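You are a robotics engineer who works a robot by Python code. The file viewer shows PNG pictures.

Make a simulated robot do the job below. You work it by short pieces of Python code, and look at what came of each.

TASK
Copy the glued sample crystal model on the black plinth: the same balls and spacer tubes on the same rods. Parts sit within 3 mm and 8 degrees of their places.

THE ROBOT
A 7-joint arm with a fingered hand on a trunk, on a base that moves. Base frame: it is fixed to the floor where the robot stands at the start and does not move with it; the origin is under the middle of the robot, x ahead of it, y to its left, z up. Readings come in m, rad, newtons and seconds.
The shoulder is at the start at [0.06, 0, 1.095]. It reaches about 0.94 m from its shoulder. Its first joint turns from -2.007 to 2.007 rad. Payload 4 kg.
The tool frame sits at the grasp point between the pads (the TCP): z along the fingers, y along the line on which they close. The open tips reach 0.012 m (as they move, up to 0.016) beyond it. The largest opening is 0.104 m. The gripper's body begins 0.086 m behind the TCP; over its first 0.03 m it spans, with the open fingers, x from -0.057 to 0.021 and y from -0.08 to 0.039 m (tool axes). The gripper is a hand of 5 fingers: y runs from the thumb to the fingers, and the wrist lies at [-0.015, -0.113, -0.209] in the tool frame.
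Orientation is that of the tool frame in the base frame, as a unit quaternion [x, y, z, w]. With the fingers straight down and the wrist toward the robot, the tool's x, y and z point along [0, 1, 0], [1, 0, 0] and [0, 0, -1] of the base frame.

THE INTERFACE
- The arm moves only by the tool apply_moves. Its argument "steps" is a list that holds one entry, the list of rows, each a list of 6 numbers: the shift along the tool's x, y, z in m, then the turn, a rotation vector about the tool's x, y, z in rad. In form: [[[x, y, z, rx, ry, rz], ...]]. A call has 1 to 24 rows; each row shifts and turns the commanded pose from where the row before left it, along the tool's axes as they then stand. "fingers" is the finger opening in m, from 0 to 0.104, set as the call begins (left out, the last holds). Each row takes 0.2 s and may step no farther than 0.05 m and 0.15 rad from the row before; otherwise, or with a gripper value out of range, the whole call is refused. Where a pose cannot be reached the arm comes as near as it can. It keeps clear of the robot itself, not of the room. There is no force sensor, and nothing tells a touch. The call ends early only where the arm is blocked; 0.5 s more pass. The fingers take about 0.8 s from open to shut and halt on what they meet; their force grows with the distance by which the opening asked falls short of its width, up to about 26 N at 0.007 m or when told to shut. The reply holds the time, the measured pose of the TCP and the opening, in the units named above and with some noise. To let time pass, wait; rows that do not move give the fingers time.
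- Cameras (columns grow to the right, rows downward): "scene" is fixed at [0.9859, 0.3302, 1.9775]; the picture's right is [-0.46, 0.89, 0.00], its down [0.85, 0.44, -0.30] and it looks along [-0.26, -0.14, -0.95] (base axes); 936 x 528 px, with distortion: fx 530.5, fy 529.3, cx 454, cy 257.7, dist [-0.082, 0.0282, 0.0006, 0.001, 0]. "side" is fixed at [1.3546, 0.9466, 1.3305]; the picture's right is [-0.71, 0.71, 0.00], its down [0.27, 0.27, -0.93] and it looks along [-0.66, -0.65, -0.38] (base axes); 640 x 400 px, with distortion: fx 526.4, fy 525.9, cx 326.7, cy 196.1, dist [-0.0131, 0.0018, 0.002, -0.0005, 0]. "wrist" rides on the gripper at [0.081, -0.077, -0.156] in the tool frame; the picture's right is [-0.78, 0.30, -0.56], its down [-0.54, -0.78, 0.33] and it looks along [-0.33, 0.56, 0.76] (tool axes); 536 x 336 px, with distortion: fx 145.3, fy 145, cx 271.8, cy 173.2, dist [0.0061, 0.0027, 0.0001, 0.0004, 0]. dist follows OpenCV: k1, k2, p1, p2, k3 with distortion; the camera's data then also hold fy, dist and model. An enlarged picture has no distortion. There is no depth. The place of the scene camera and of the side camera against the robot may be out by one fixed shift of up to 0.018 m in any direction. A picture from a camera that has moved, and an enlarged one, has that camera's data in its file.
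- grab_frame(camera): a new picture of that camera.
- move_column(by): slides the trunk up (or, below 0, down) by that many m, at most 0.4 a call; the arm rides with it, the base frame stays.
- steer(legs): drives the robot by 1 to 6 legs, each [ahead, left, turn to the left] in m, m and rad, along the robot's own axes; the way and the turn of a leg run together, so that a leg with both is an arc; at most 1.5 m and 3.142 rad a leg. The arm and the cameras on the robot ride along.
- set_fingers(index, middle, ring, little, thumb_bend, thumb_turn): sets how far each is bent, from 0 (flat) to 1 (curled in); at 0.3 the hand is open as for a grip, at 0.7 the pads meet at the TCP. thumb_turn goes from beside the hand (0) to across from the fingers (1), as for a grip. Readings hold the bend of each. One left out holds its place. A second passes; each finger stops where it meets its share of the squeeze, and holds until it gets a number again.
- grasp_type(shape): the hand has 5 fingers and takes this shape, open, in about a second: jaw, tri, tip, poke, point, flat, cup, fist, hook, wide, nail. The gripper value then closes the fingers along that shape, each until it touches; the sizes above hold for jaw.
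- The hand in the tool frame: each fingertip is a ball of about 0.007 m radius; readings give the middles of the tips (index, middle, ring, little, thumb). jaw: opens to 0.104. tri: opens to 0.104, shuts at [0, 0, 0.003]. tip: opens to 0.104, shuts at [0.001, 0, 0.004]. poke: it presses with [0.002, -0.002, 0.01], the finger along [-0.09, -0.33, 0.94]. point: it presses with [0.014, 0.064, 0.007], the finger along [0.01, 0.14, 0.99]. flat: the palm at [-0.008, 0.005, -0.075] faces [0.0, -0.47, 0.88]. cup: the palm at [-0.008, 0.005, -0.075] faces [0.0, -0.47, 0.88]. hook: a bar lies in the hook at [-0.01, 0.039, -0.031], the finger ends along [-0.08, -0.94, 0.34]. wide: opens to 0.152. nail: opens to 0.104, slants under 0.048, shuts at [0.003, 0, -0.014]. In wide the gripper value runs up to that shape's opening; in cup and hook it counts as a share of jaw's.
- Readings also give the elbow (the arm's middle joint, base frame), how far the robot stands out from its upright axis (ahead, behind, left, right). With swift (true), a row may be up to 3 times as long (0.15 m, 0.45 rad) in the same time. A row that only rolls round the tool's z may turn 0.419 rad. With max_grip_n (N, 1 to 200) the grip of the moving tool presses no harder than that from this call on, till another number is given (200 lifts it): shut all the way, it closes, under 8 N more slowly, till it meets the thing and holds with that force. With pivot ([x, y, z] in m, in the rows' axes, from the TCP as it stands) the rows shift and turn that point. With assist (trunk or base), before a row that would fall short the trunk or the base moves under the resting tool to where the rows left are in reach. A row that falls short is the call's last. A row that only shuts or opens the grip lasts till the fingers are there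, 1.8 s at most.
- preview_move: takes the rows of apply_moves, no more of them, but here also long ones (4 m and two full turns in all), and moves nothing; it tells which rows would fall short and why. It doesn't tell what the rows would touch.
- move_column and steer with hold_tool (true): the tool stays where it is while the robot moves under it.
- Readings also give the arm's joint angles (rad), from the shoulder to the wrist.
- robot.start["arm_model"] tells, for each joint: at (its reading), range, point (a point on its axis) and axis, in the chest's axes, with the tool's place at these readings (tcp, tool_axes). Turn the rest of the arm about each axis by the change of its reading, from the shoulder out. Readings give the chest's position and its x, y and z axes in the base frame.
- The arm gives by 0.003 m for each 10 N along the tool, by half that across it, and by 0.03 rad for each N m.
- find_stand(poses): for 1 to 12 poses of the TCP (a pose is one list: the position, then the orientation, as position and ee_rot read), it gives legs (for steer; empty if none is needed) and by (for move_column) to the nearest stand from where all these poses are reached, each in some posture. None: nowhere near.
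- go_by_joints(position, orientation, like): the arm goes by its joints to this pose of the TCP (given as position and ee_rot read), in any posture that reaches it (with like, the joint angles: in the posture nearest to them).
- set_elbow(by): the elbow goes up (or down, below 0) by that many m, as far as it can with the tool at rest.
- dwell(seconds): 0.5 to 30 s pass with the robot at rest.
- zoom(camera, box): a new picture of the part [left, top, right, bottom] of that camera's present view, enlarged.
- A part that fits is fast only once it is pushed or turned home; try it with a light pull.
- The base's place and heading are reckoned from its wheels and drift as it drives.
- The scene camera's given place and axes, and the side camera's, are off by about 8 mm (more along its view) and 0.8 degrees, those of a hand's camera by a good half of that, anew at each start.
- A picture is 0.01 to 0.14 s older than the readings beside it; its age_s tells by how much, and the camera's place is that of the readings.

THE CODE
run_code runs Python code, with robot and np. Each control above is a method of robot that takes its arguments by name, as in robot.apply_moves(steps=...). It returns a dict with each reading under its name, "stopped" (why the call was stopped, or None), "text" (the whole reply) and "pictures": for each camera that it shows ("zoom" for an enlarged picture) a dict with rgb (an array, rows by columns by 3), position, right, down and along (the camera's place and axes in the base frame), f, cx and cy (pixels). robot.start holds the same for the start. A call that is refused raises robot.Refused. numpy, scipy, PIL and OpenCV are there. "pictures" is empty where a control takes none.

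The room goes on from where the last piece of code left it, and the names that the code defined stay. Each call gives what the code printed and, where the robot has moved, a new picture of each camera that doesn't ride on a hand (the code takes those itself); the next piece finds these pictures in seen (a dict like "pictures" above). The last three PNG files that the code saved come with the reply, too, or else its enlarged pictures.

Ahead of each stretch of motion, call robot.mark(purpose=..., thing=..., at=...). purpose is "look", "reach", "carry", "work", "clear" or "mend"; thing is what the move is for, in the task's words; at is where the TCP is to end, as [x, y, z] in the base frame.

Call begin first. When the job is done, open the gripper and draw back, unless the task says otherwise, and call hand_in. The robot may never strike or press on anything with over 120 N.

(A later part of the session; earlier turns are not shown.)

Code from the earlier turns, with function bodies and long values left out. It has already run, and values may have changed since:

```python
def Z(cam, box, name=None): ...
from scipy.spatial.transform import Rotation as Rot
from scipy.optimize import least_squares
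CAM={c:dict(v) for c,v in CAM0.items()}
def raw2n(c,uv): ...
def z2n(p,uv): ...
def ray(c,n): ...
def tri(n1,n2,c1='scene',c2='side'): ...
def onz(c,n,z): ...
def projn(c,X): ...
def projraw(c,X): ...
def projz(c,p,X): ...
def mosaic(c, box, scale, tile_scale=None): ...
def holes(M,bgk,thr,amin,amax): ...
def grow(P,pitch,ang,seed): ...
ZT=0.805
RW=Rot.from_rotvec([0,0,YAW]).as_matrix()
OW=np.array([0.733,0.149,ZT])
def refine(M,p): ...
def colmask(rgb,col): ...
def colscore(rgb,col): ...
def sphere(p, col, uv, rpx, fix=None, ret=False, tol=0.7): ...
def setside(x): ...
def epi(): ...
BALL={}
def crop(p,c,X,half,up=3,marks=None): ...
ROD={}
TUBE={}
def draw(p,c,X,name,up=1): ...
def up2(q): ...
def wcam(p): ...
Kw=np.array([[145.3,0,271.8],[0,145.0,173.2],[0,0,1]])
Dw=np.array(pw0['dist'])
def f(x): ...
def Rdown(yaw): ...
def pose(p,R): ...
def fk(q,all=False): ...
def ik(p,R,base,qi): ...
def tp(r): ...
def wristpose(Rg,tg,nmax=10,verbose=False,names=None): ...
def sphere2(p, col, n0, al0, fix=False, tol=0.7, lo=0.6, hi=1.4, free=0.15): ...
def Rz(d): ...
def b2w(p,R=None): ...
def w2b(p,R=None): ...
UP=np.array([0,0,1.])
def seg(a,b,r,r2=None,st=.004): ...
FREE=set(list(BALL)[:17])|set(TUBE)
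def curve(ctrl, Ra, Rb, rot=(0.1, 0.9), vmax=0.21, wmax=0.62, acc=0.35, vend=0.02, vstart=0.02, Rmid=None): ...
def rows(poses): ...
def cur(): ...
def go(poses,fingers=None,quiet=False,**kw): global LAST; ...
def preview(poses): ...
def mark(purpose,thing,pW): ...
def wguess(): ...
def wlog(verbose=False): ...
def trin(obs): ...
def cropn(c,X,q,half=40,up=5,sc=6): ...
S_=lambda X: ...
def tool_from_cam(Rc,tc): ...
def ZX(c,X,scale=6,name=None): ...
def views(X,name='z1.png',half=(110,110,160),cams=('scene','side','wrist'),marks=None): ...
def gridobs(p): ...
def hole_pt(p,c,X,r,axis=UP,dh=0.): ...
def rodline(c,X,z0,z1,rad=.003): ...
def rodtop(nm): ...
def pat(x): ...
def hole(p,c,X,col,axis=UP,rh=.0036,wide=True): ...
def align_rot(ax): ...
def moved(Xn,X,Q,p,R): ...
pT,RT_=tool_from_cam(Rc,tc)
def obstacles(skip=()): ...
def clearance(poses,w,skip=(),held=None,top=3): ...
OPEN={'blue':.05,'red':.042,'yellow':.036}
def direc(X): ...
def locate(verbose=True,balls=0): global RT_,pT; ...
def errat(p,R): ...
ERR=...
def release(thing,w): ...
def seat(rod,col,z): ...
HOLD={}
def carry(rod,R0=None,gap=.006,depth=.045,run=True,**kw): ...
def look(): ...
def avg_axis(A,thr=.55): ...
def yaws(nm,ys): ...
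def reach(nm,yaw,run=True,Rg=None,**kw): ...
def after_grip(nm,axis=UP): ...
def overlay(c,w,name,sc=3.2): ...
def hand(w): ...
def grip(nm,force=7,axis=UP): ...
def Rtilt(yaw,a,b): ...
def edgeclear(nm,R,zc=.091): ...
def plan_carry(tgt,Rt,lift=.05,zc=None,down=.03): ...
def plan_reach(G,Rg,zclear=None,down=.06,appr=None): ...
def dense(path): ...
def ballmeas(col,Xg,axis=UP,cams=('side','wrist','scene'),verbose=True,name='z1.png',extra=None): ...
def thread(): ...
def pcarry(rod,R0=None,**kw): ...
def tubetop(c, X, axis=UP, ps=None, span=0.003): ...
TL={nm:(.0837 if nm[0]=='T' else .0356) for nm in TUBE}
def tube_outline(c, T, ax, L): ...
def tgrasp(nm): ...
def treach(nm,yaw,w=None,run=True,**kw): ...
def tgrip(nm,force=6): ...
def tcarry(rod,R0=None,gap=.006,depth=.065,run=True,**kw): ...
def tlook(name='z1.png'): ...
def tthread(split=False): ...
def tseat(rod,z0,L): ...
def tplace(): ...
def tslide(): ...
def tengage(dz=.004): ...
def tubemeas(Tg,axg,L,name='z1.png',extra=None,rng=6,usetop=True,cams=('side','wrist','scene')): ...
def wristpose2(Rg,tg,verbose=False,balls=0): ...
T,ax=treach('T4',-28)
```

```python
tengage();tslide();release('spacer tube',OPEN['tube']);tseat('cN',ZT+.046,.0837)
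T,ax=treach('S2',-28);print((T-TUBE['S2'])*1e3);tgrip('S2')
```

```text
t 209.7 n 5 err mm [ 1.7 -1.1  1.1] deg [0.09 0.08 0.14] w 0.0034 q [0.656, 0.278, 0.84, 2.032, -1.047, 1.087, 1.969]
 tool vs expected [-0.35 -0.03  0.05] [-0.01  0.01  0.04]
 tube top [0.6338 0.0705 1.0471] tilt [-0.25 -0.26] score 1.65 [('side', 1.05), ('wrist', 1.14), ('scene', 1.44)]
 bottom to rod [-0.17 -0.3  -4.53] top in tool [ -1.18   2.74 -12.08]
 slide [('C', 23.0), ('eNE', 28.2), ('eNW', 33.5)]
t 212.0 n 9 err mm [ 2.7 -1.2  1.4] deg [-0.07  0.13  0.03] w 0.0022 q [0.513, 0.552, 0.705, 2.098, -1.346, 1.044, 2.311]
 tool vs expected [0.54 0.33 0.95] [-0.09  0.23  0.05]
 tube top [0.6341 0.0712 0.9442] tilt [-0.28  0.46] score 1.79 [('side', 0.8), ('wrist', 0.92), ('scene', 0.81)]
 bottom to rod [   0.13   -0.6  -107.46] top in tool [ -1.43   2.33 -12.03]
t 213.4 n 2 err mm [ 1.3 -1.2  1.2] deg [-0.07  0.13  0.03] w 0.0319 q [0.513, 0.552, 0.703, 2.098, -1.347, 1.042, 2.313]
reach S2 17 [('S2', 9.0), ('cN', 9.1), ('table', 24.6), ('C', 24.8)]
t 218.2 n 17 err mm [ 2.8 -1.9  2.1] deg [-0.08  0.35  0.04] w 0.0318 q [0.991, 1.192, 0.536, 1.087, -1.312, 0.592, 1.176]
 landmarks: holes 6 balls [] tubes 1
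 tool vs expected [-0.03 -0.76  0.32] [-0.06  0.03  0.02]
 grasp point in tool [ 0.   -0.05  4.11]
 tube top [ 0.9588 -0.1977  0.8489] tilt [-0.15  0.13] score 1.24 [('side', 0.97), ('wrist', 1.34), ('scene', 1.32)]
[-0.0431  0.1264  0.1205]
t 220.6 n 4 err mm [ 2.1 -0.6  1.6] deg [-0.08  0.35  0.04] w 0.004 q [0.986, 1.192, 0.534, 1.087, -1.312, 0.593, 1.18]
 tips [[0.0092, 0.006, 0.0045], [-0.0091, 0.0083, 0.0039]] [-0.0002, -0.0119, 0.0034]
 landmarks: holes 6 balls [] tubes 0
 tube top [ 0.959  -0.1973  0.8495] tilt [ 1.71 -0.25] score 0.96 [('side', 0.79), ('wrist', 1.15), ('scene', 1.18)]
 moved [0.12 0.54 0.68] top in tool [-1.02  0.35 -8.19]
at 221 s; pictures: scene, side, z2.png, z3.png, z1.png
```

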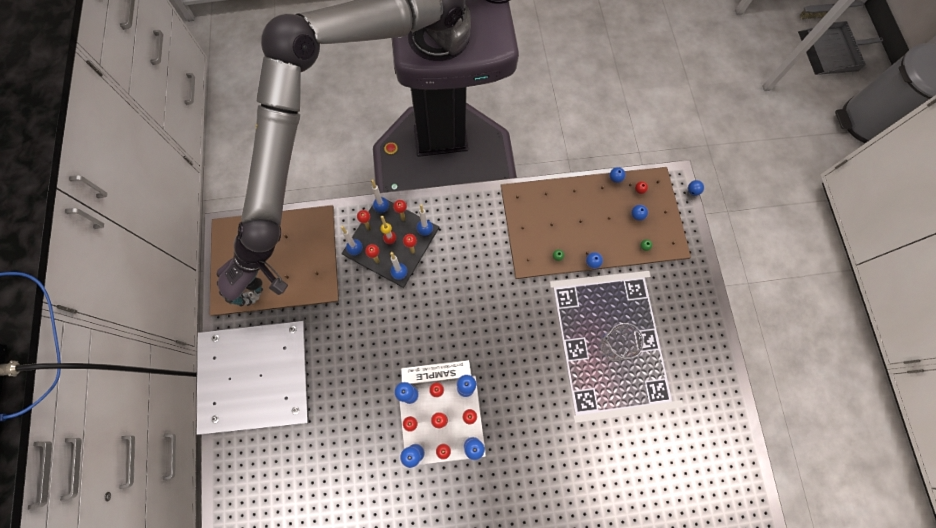

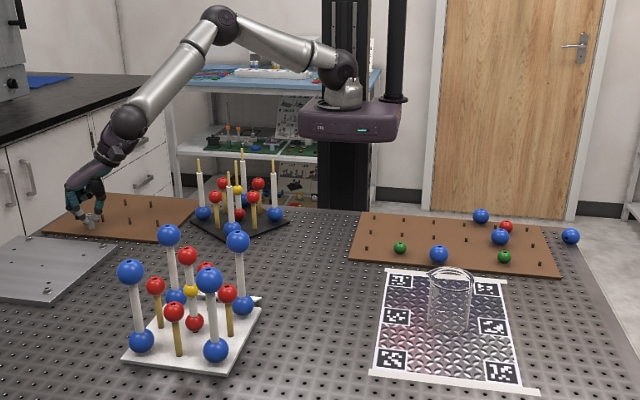

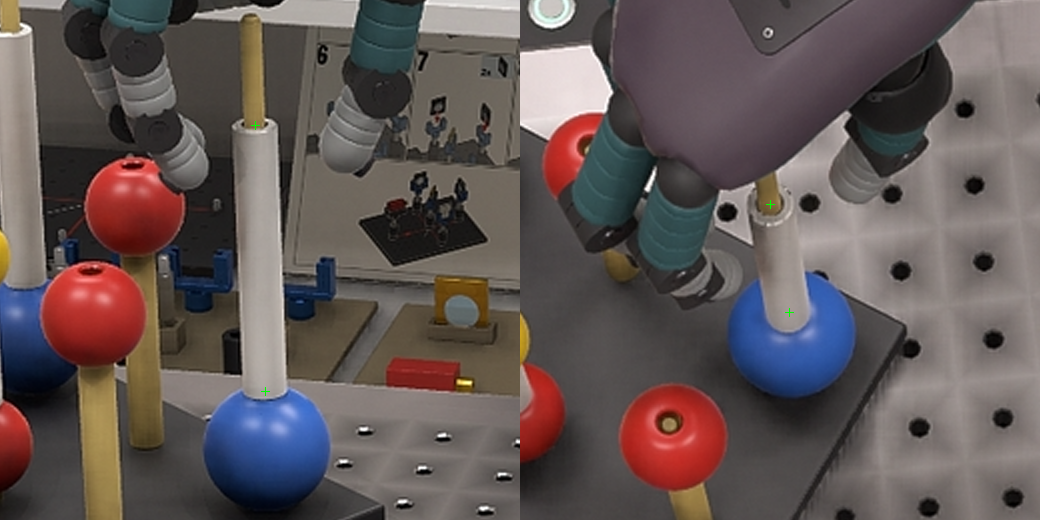

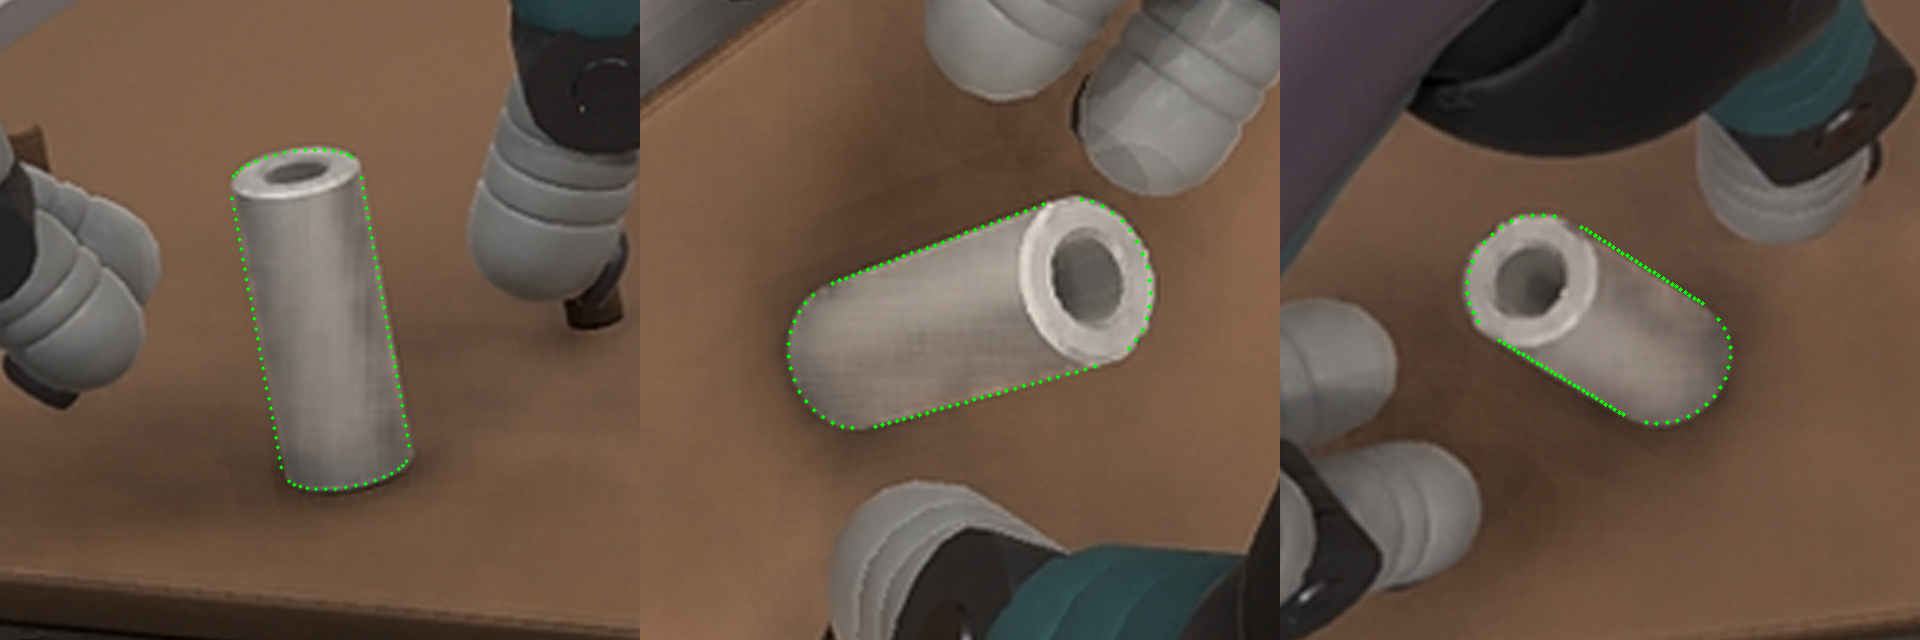

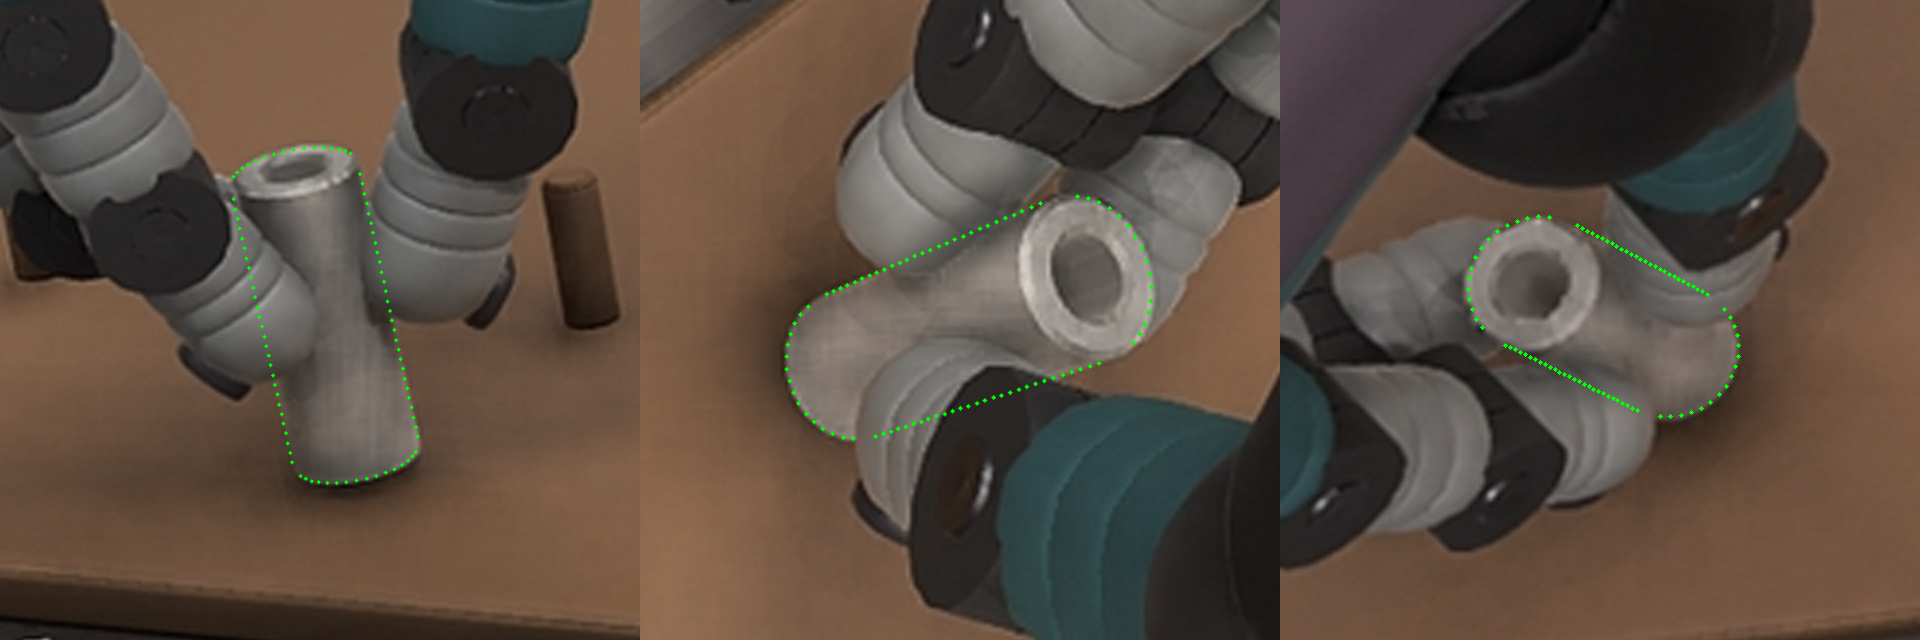

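```python
ERR.pop()
tcarry('C',depth=.055,lift=.12,down=.04,gap=.007,zc=ROD['cS'][2]+.08)
```

```text
carry C 15 [('C', 4.0), ('table', 44.3), ('cS', 51.3), ('cN', 63.6)] [('cS', 20.4), ('eSE', 30.5), ('cN', 30.7)]
t 224.9 n 15 err mm [ 1.8 -1.6  2. ] deg [0.01 0.02 0.14] w 0.0046 q [0.81, 0.393, 0.752, 2.021, -1.236, 0.908, 1.948]
 tool vs expected [ 0.43 -0.94  0.33] [-0.03  0.05  0.01]
 tube top [0.6935 0.0092 1.0072] tilt [-1.04 -0.8 ] score 1.07 [('side', 0.9), ('wrist', 1.18), ('scene', 1.37)]
 bottom to rod [ 1.01 -0.15  7.89] top in tool [-0.81  0.14 -8.75]
at 225 s; pictures: scene, side, z1.png
```

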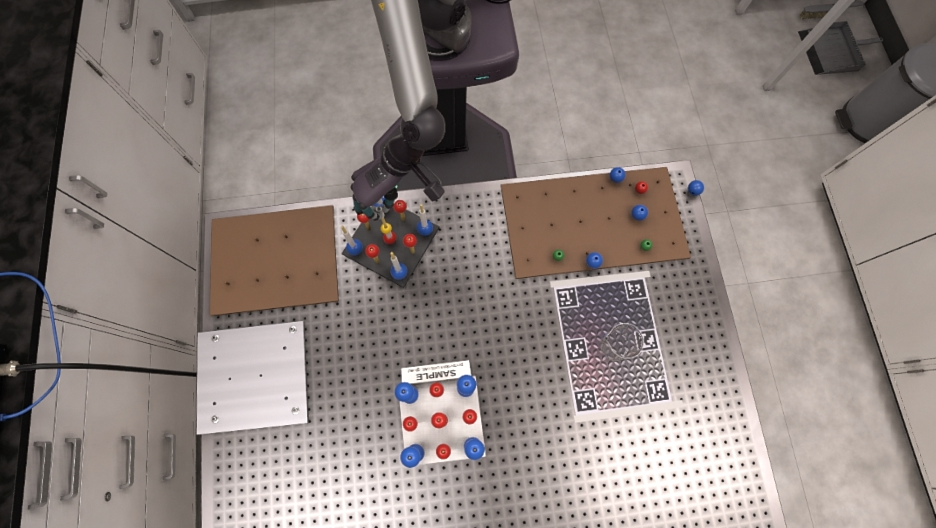

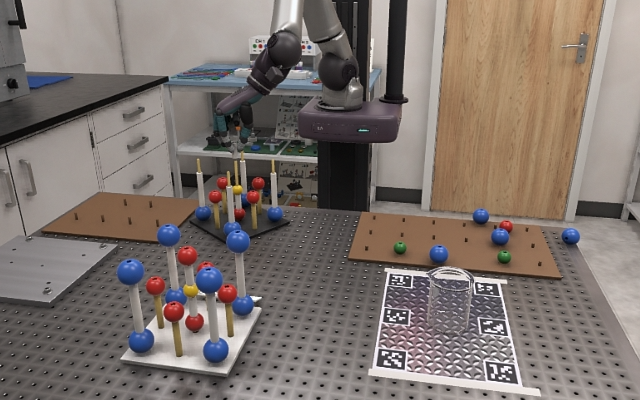

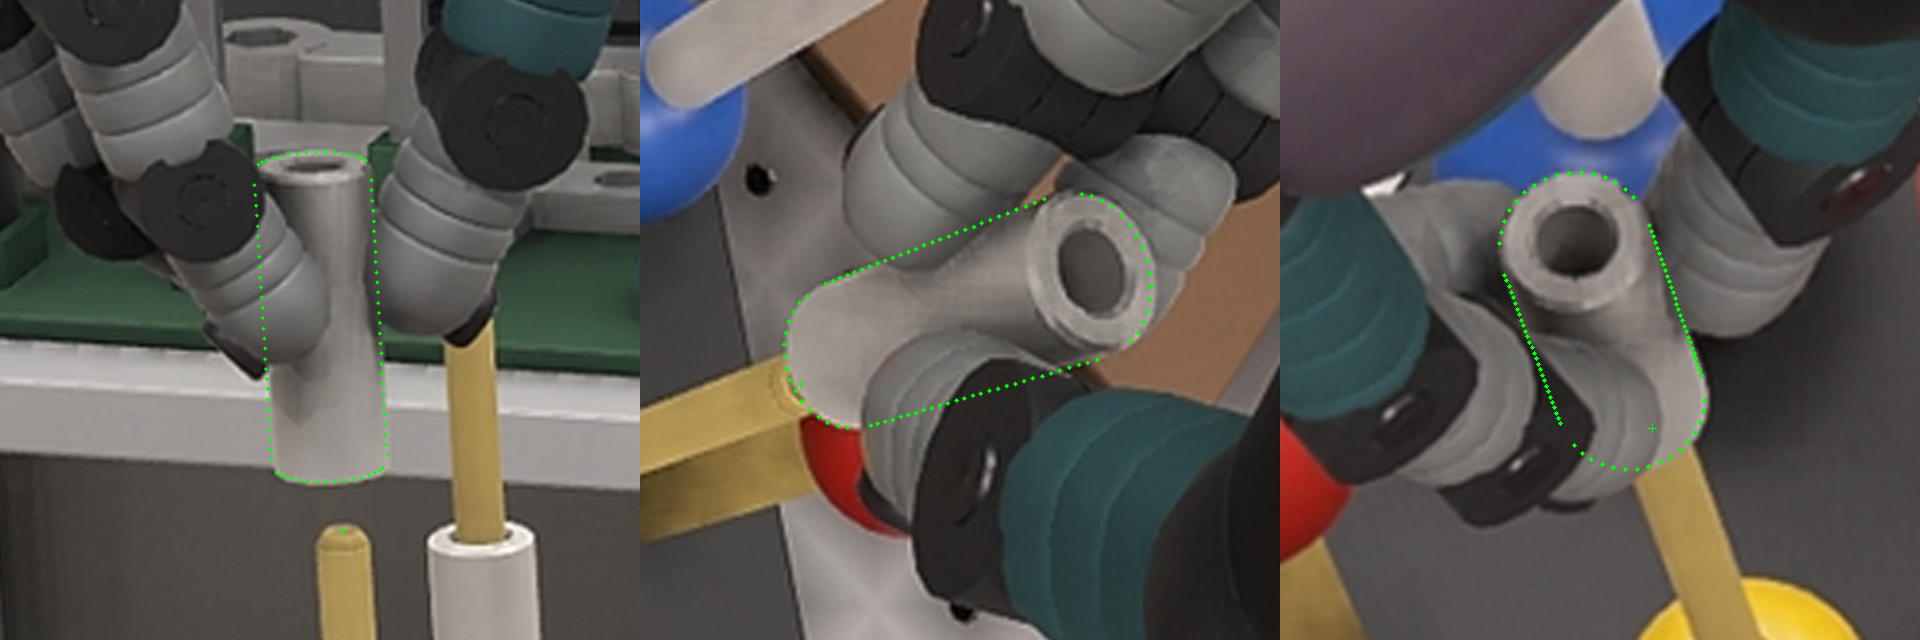

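```python
tthread();release('spacer tube',OPEN['blue']);tseat('C',ZT+.0988,.0356)
for nm in ['B5','B6','B7']: yaws(nm,range(-10,81,10))
```

```text
thread [('cS', 19.9), ('eSE', 30.0), ('cN', 30.9)]
t 227.1 n 8 err mm [ 2.1 -1.6  1.3] deg [ 0.2  -0.04 -0.03] w 0.0046 q [0.726, 0.557, 0.67, 2.044, -1.429, 0.902, 2.149]
 tool vs expected [ 0.87 -0.54 -0.11] [ 0.27 -0.07 -0.03]
 tube top [0.6935 0.0097 0.9442] tilt [ 0.54 -0.07] score 1.03 [('side', 0.83), ('wrist', 0.86), ('scene', 0.95)]
 bottom to rod [  0.09  -0.08 -55.12] top in tool [-1.08  0.47 -8.77]
t 228.8 n 2 err mm [ 2.1 -1.5  1.4] deg [ 0.2  -0.04 -0.03] w 0.0501 q [0.726, 0.557, 0.67, 2.044, -1.429, 0.902, 2.149]
B5 ['-10:pegs 22', '0:pegs 18', '10:pegs 14', '20:pegs 10', '30:pegs 7', '40:pegs 4', '50:pegs 3', '60:pegs 3', '70:pegs 5', '80:pegs 8']
B6 ['-10:pegs 6', '0:pegs 7', '10:pegs 11', '20:pegs 15', '30:pegs 19', '40:pegs 14', '50:pegs 9', '60:pegs 5', '70:pegs 3', '80:pegs 4']
B7 ['-10:R3 19', '0:R3 15', '10:R3 13', '20:R3 13', '30:R3 14', '40:G2 17', '50:G2 17', '60:G2 20', '70:G2 25', '80:G2 31']
at 229 s; pictures: scene, side, z2.png
```

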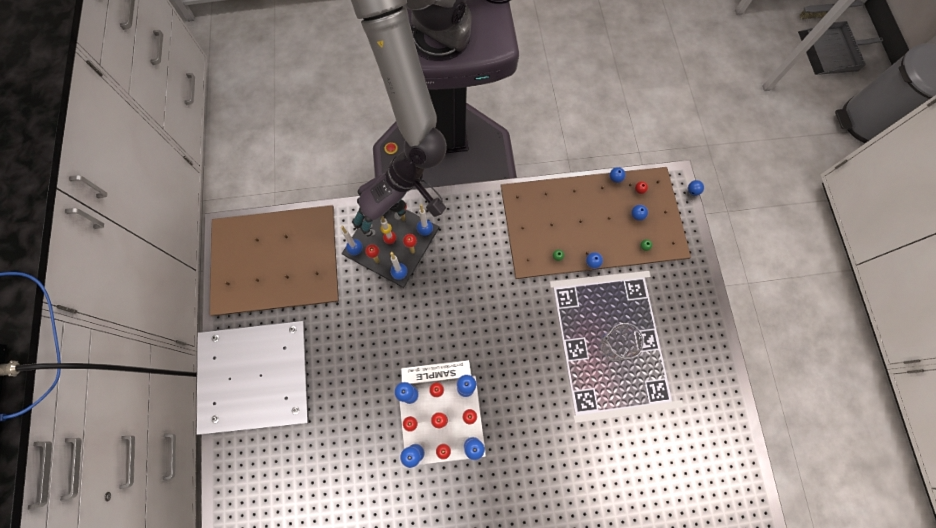

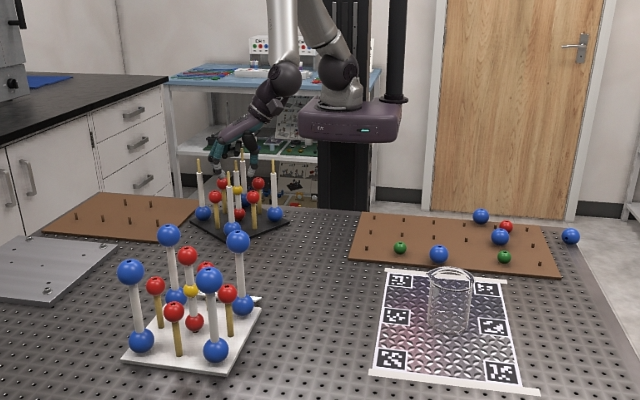

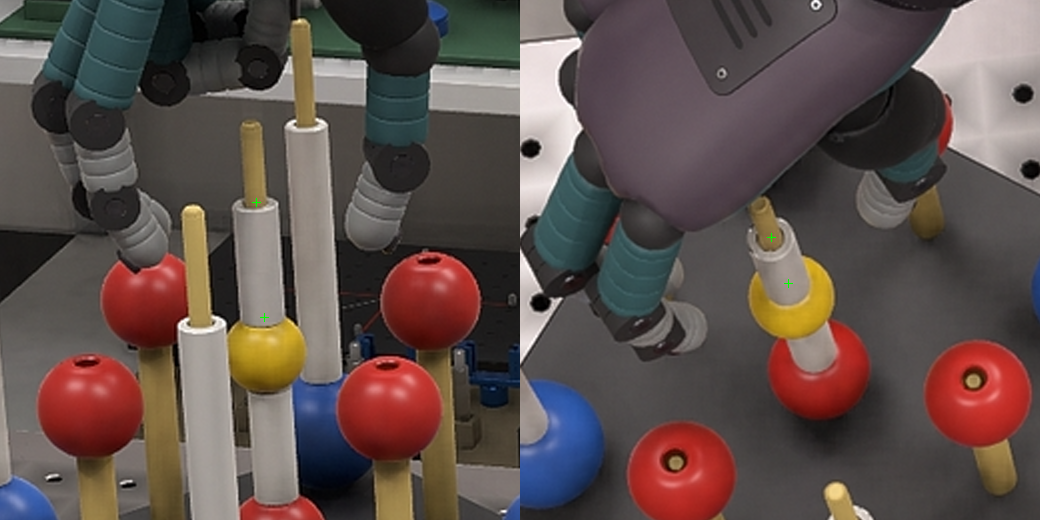

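```python
ZSAFE=ROD['cN'][2]+.038;ZTOP=ZT+.148
reach('B7',32);grip('B7');pcarry('cW',depth=.0125,zc=ZT+.235)
```

```text
reach B7 21 [('B7', 5.2), ('R3', 15.1), ('C', 16.6), ('table', 18.5)]
t 233.5 n 21 err mm [ 0.8 -1.5  0.8] deg [-0.26 -0.25 -0.02] w 0.0501 q [-0.424, 1.154, 0.808, 1.473, -1.716, 1.077, 1.976]
 landmarks: holes 0 balls ['R3', 'B8', 'B7', 'B6', 'G2', 'sB4'] tubes 0
 tool vs expected [1.29 0.1  0.5 ] [-0.09 -0.33 -0.  ]
 ball in tool [ 0.62 -1.47  4.49]
 side k47 r18.68; wrist k168 r18.65; ball [0.3655 0.5039 0.8312] [0.08 0.08] {'wrist': ([-1.4, 0.1], 0.74), 'scene': ([11.9, 22.6], 0.31)}
t 234.9 n 4 err mm [ 0.7 -0.7  1.9] deg [-0.16 -0.3  -0.02] w 0.0304 q [-0.428, 1.154, 0.806, 1.473, -1.716, 1.079, 1.977]
 tips [[0.0088, 0.0199, 0.0044], [-0.0088, 0.0218, 0.0043]] [-0.0005, -0.0256, 0.0028]
 landmarks: holes 0 balls ['R3', 'B8', 'B6', 'G2', 'sB4'] tubes 0
 side k47 r18.68; wrist k156 r18.65; ball [0.3651 0.5036 0.8312] [0.1 0.1] {'wrist': ([-1.2, 0.3], 0.74), 'scene': ([7.8, 24.7], 0.31)}
 moved [-0.15 -0.23 -0.28] in tool [-0.62 -0.69  4.77]
carry cW 20 [('cW', 3.0), ('table', 31.0), ('R3', 33.4), ('G2', 40.7)] [('eSW', 47.3), ('eNW', 57.4), ('C', 65.2)]
carry cW 20 [('cW', 3.0), ('table', 31.0), ('R3', 33.4), ('G2', 40.7)] [('eSW', 47.3), ('eNW', 57.4), ('C', 65.2)]
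t 239.5 n 20 err mm [ 0.9 -1.   2.2] deg [ 0.01 -0.05  0.24] w 0.0295 q [1.025, 0.164, 0.782, 2.248, -1.124, 0.689, 1.822]
 tool vs expected [0.63 0.18 0.17] [0.05 0.15 0.26]
 side k140 r18.68; wrist k156 r18.81; scene k133 r18.68; ball [ 0.6331 -0.0487  0.9932] [0.22 0.24 0.03] {'wrist': ([0.6, 0.0], 0.7), 'scene': ([1.2, -0.5], 0.73)}
 to rod [ 1.3   0.19 25.29] in tool [-0.2  -0.15  4.33]
at 239 s; pictures: scene, side, z3.png, z1.png
```

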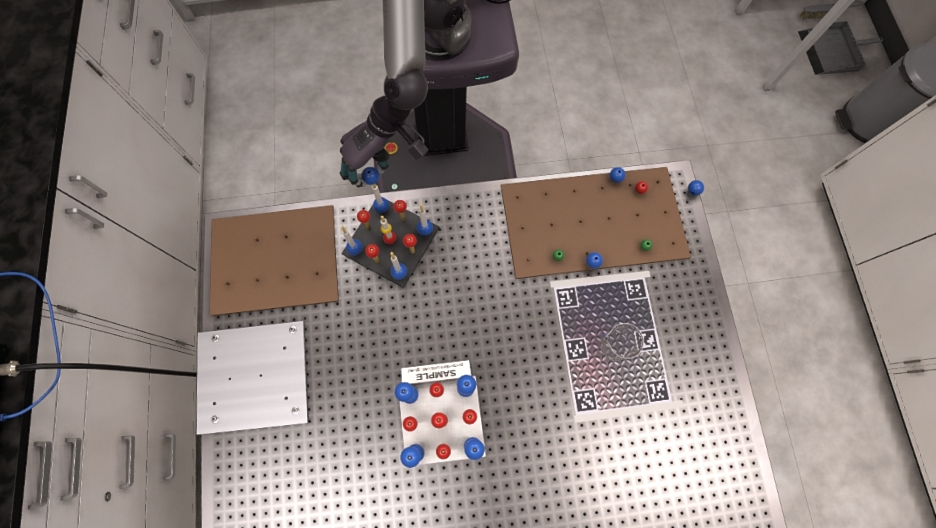

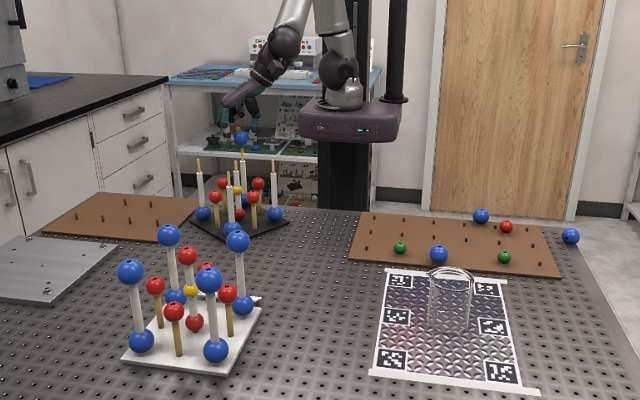

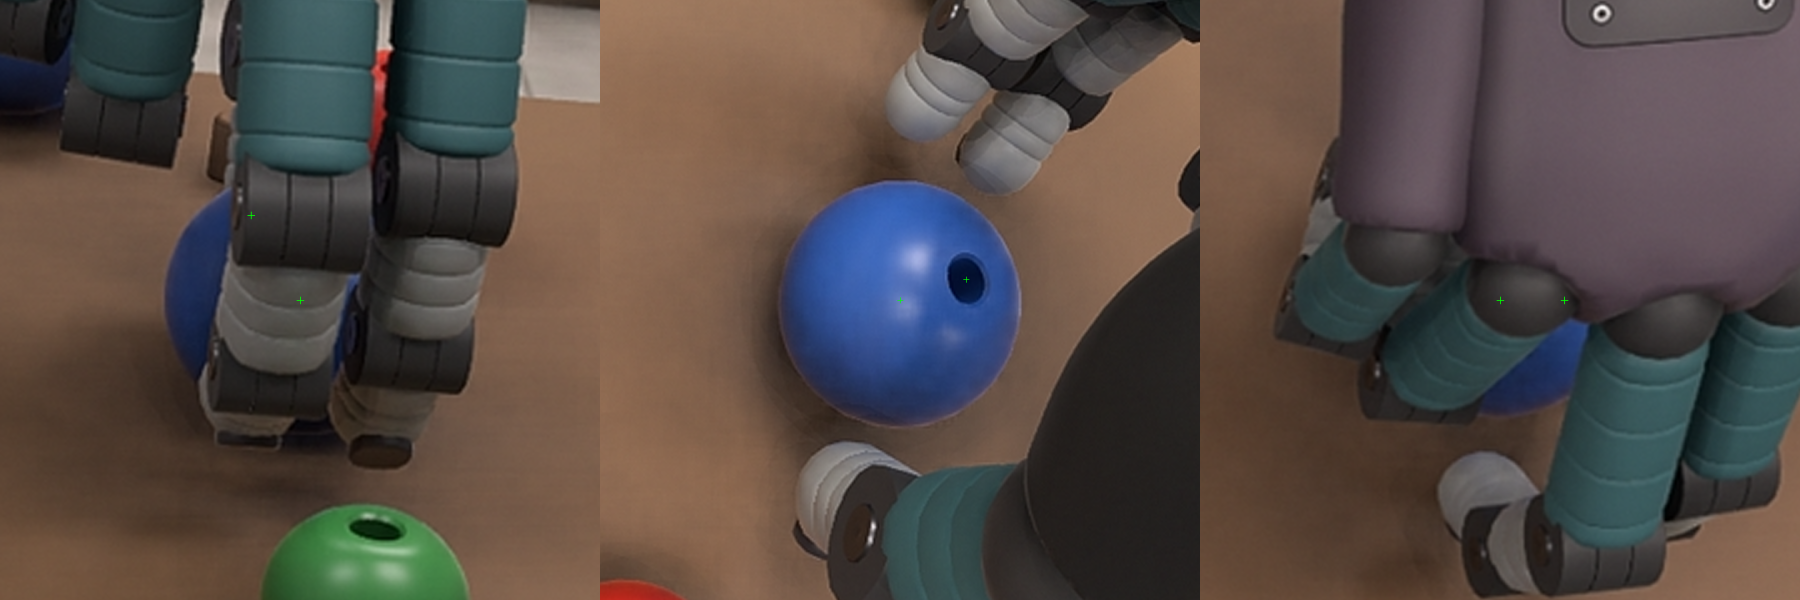

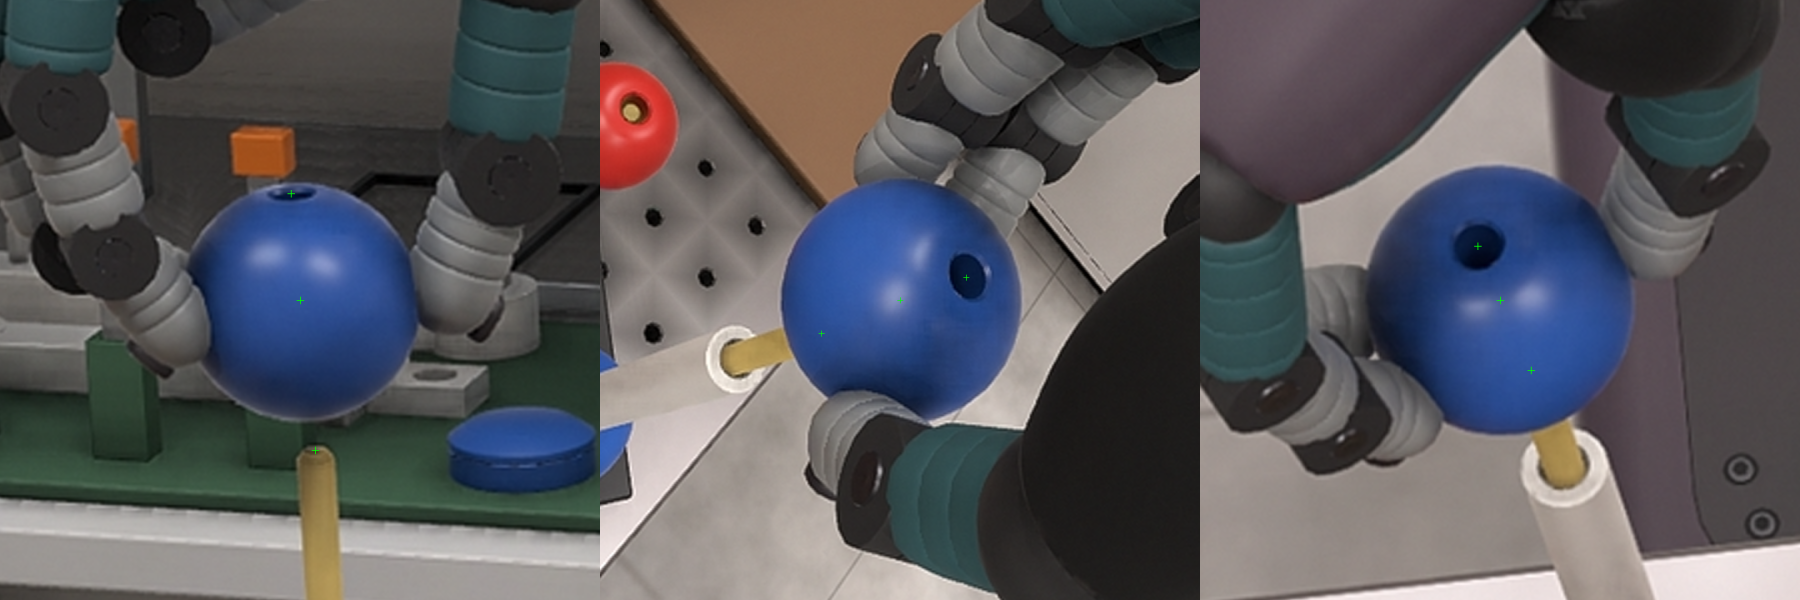

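```python
OPEN['red']=.046
thread();release('blue ball',.046);seat('cW','blue',ZTOP)
yaws('R3',range(0,61,10))
reach('R3',30);grip('R3');pcarry('C',depth=.0085,zc=ZT+.235)
```

```text
thread [('eSW', 47.7), ('eNW', 56.8), ('C', 65.5)]
t 241.1 n 6 err mm [ 1.5 -2.4  2.9] deg [0.11 0.18 0.39] w 0.0295 q [0.942, 0.284, 0.719, 2.293, -1.377, 0.702, 2.087]
 threaded: off [-0.33 -0.52  0.35] in tool [-0.05 -0.11  4.19]
t 242.6 n 2 err mm [ 1.1 -2.3  2.5] deg [0.01 0.13 0.23] w 0.0458 q [0.941, 0.286, 0.717, 2.295, -1.379, 0.703, 2.091]
 seated cW blue [-0.56 -0.22 -0.27] height 147.7 [0.08 0.08]
R3 ['0:B6 18', '10:B6 20', '20:pegs 22', '30:pegs 18', '40:pegs 14', '50:pegs 10', '60:pegs 6']
reach R3 21 [('cW', 4.8), ('R3', 7.5), ('table', 14.1), ('pegs', 17.9)]
t 247.3 n 21 err mm [ 1.2 -2.1  1.8] deg [ 0.06  0.1  -0.12] w 0.0458 q [-0.529, 1.154, 0.829, 1.534, -1.698, 1.175, 2.135]
 landmarks: holes 0 balls ['B8', 'R3', 'B6', 'G2', 'sB2', 'sB4', 'sRc'] tubes 0
 tool vs expected [-0.43 -0.25 -0.4 ] [-0.07  0.09 -0.1 ]
 ball in tool [0.   0.5  3.79]
 side k30 r14.66; wrist k180 r14.84; scene k27 r14.66; WRIST ONLY ball [0.2994 0.4846 0.8272] [0.] {'wrist': ([-0.9, 0.6], 0.76), 'scene': ([-13.6, 20.3], 0.35)}
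t 249.5 n 4 err mm [ 0.7 -0.8  1. ] deg [ 0.06  0.1  -0.12] w 0.018 q [-0.527, 1.152, 0.831, 1.534, -1.696, 1.175, 2.133]
 tips [[0.0096, 0.0139, 0.0046], [-0.0089, 0.0159, 0.0042]] [0.0001, -0.0219, 0.0035]
 landmarks: holes 0 balls ['B8', 'B6', 'G2', 'sB2', 'sB4', 'sRc'] tubes 0
 side k25 r14.66; wrist k152 r14.85; scene k40 r14.66; WRIST ONLY ball [0.2985 0.4829 0.827 ] [0.] {'wrist': ([-0.9, 0.5], 0.75), 'scene': ([-8.7, 25.5], 0.3)}
 moved [-1.07 -1.65  0.07] in tool [-1.07 -2.    4.42]
carry C 21 [('C', 3.0), ('pegs', 20.1), ('table', 29.8), ('B6', 31.4)] [('cS', 23.5), ('cW', 37.4), ('cN', 37.5)]
carry C 21 [('C', 3.0), ('pegs', 20.1), ('table', 29.8), ('B6', 31.4)] [('cS', 23.5), ('cW', 37.4), ('cN', 37.5)]
t 254.2 n 21 err mm [ 1.7 -0.8  3. ] deg [ 0.13 -0.17  0.14] w 0.018 q [0.876, 0.443, 0.819, 2.011, -1.257, 0.92, 1.943]
 tool vs expected [ 0.29 -0.16  0.46] [ 0.13 -0.05  0.15]
 side k126 r14.66; wrist k145 r14.80; scene k137 r14.66; ball [0.6938 0.0098 0.9848] [0.06 0.14 0.1 ] {'wrist': ([-0.4, 0.2], 0.71), 'scene': ([0.4, 0.6], 0.74)}
 to rod [ 0.74 -0.05 21.06] in tool [-0.71 -1.71  4.47]
at 254 s; pictures: scene, side, z2.png, z3.png, z1.png
```

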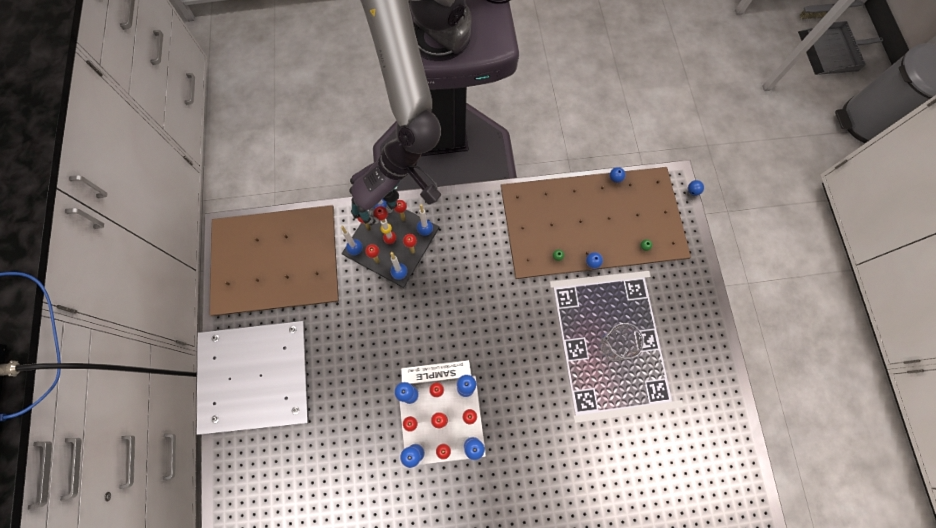

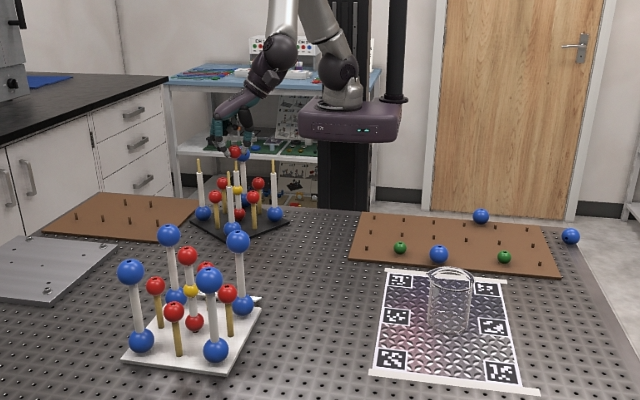

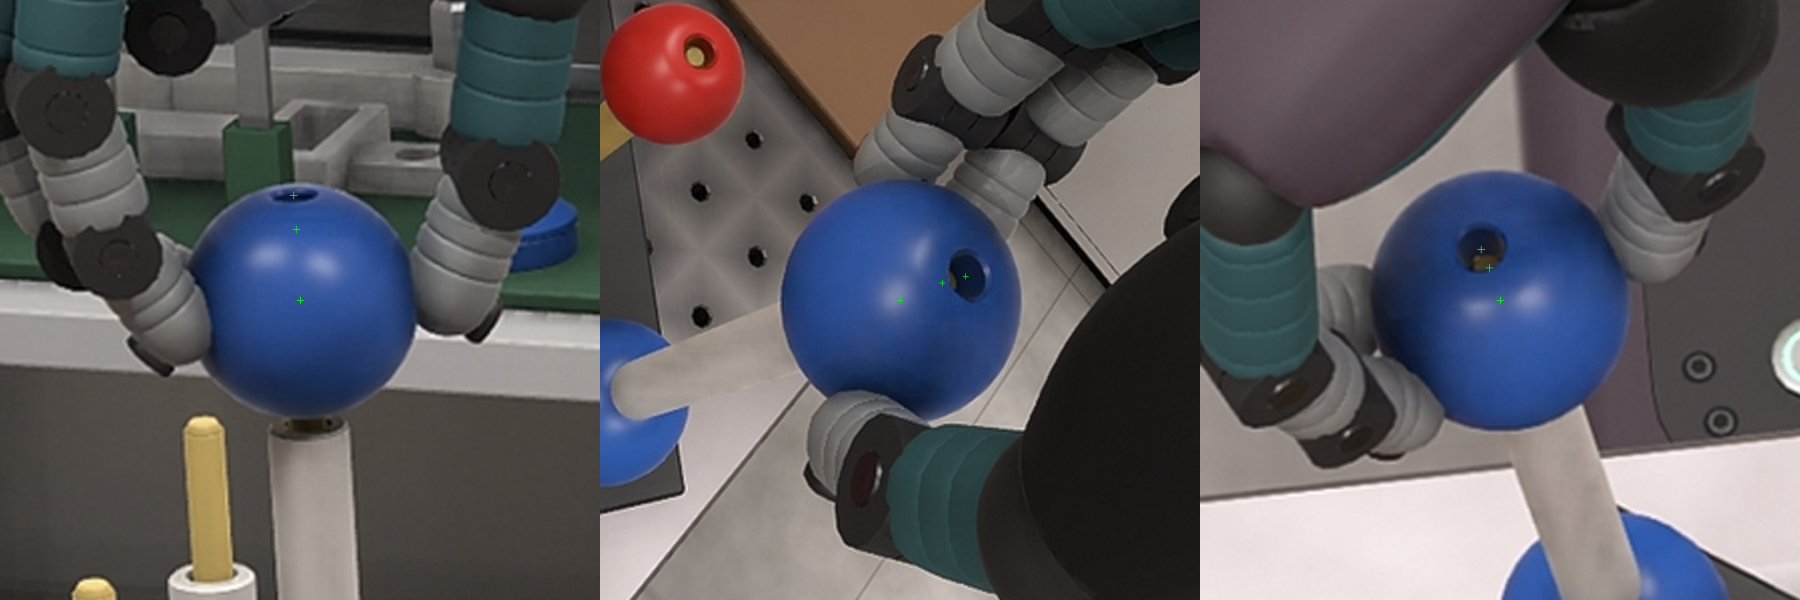

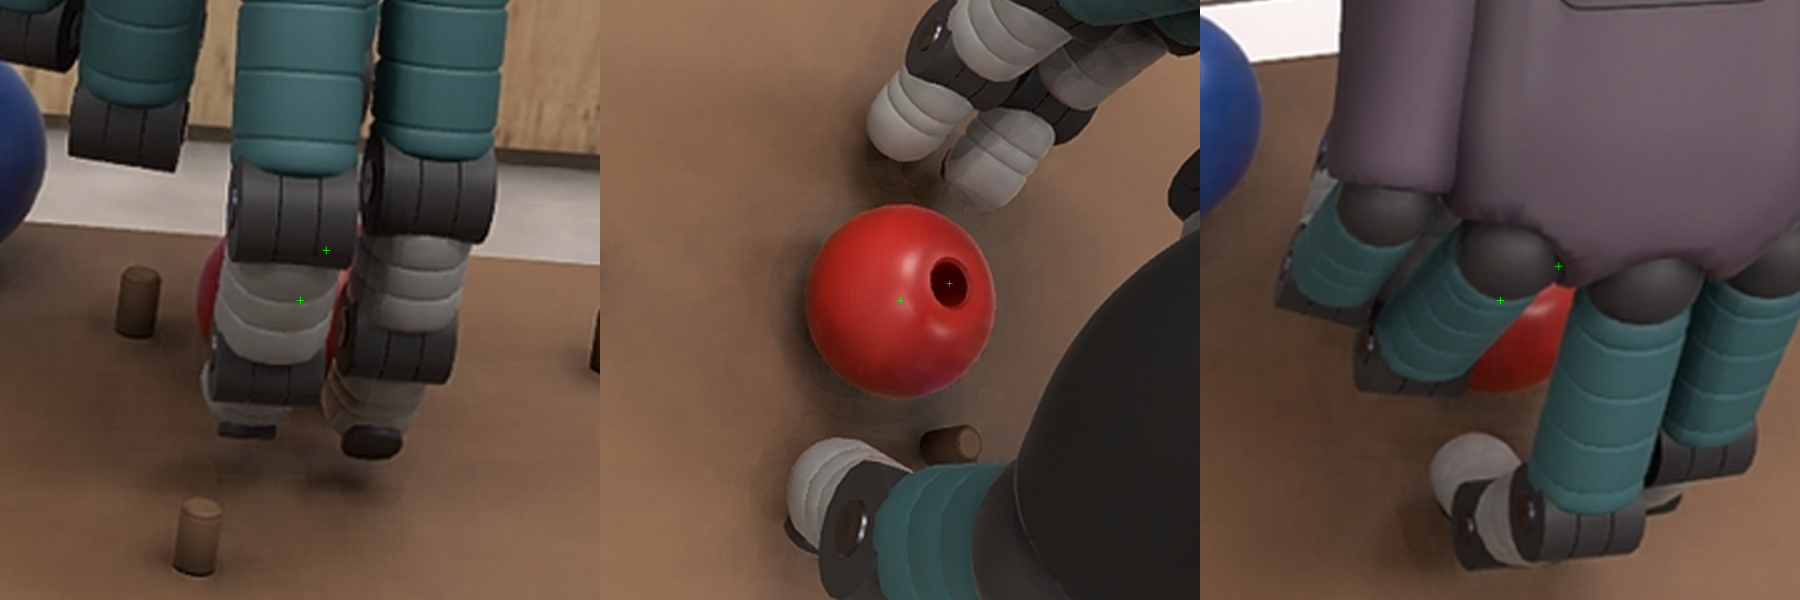

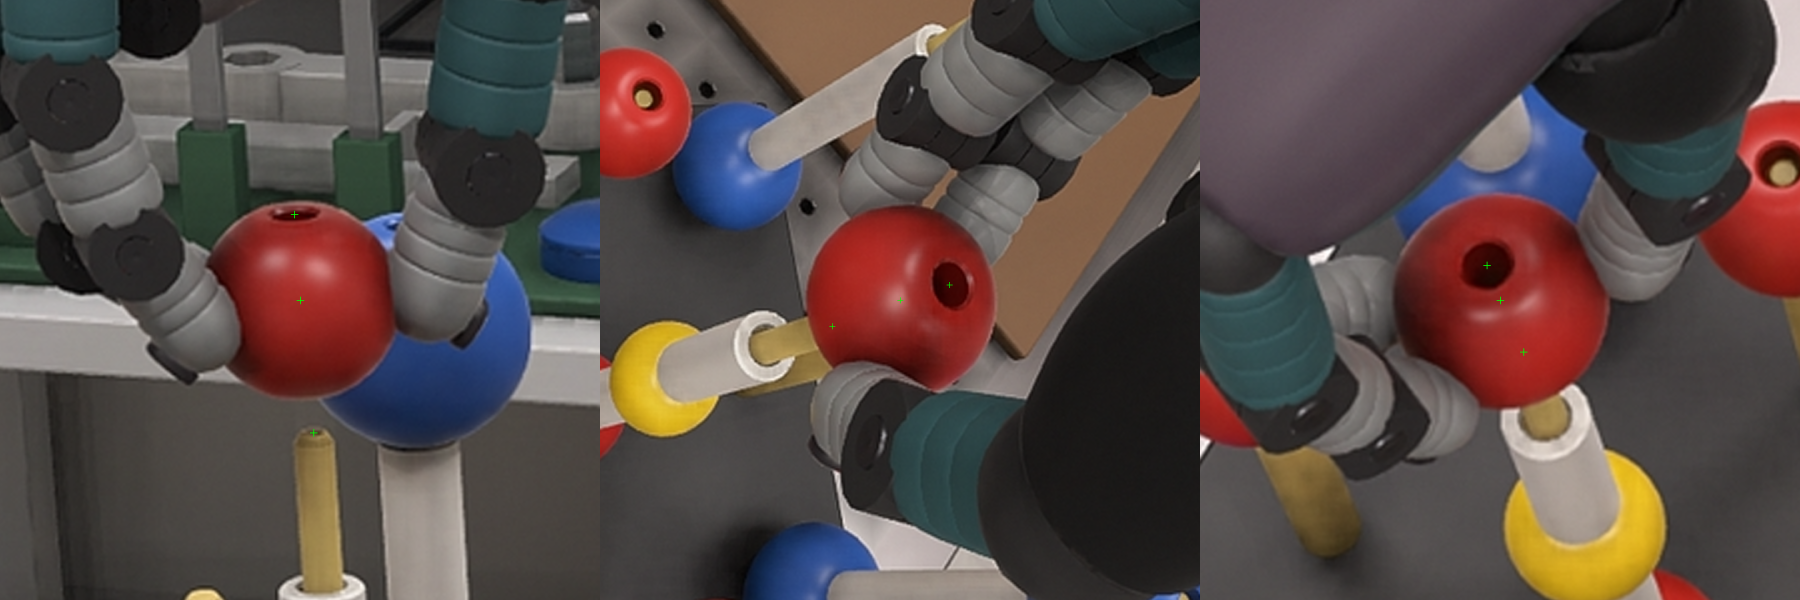

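```python
thread();release('red ball',OPEN['blue']);seat('C','red',ZTOP)
reach('B6',30);grip('B6');pcarry('cN',Rdown(-26),depth=.0125,zc=ZT+.235)
```

```text
thread [('cS', 23.5), ('cW', 36.8), ('cN', 37.5)]
t 255.9 n 6 err mm [ 3.  -1.9  2.3] deg [-0.26 -0.18  0.14] w 0.018 q [0.826, 0.508, 0.764, 2.033, -1.351, 0.901, 2.046]
 threaded: off [ 0.05 -0.21  0.52] in tool [-0.48 -1.79  4.13]
t 257.4 n 2 err mm [ 2.9 -1.8  2.3] deg [-0.26 -0.18  0.14] w 0.0499 q [0.826, 0.506, 0.764, 2.033, -1.351, 0.901, 2.046]
 seated C red [-0.16 -0.14 -0.36] height 147.6 [0.08 0.08]
reach B6 20 [('B6', 5.2), ('C', 9.1), ('table', 18.4), ('pegs', 19.4)]
t 262.0 n 20 err mm [ 2.  -2.8  3. ] deg [-0.06 -0.1  -0.12] w 0.0499 q [-0.463, 1.056, 0.84, 1.787, -1.73, 1.176, 2.29]
 landmarks: holes 0 balls ['B6', 'B8', 'G2', 'B5', 'sB2', 'sRc', 'sB1', 'sB4'] tubes 0
 tool vs expected [ 0.47 -1.13  1.18] [-0.15 -0.11 -0.02]
 ball in tool [ 1.23 -0.15  5.18]
 side k26 r18.68; wrist k180 r18.78; scene k21 r18.68; WRIST ONLY ball [0.2979 0.4193 0.8315] [0.] {'wrist': ([-0.6, 0.6], 0.74), 'scene': ([1.3, -0.4], 0.37)}
t 263.4 n 4 err mm [-0.4 -1.4  2.4] deg [-0.06 -0.1  -0.12] w 0.0282 q [-0.466, 1.061, 0.836, 1.782, -1.731, 1.175, 2.29]
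 tips [[0.0084, 0.0202, 0.0037], [-0.0077, 0.0204, 0.0043]] [-0.0003, -0.0245, 0.0032]
 landmarks: holes 0 balls ['B8', 'G2', 'B5', 'sB2', 'sRc', 'sB1', 'sB4'] tubes 0
 side k31 r18.68; wrist k156 r18.80; scene k19 r18.68; WRIST ONLY ball [0.2984 0.4199 0.8317] [0.] {'wrist': ([-0.3, 0.8], 0.72), 'scene': ([2.0, 1.2], 0.32)}
 moved [0.29 0.54 0.31] in tool [ 0.74 -0.21  3.13]
carry cN 18 [('cN', 3.0), ('table', 30.0), ('pegs', 30.2), ('C', 46.7)] [('C', 18.3), ('eNE', 45.7), ('cW', 53.6)]
carry cN 18 [('cN', 3.0), ('table', 30.0), ('pegs', 30.2), ('C', 46.7)] [('C', 18.3), ('eNE', 45.7), ('cW', 53.6)]
t 267.5 n 18 err mm [ 2.1 -1.6  0.7] deg [ 0.14 -0.1   0.05] w 0.0274 q [0.812, 0.347, 0.946, 2.133, -1.232, 0.913, 1.983]
 tool vs expected [ 0.34 -0.43  0.14] [ 0.19 -0.    0.01]
 side k133 r18.68; wrist k152 r18.90; scene k102 r18.68; ball [0.6343 0.072  0.9932] [0.07 0.25 0.21] {'wrist': ([0.0, 0.5], 0.71), 'scene': ([0.3, 0.4], 0.73)}
 to rod [-0.12  0.81 25.31] in tool [ 1.67 -1.17  2.67]
at 268 s; pictures: scene, side, z2.png, z3.png, z1.png
```

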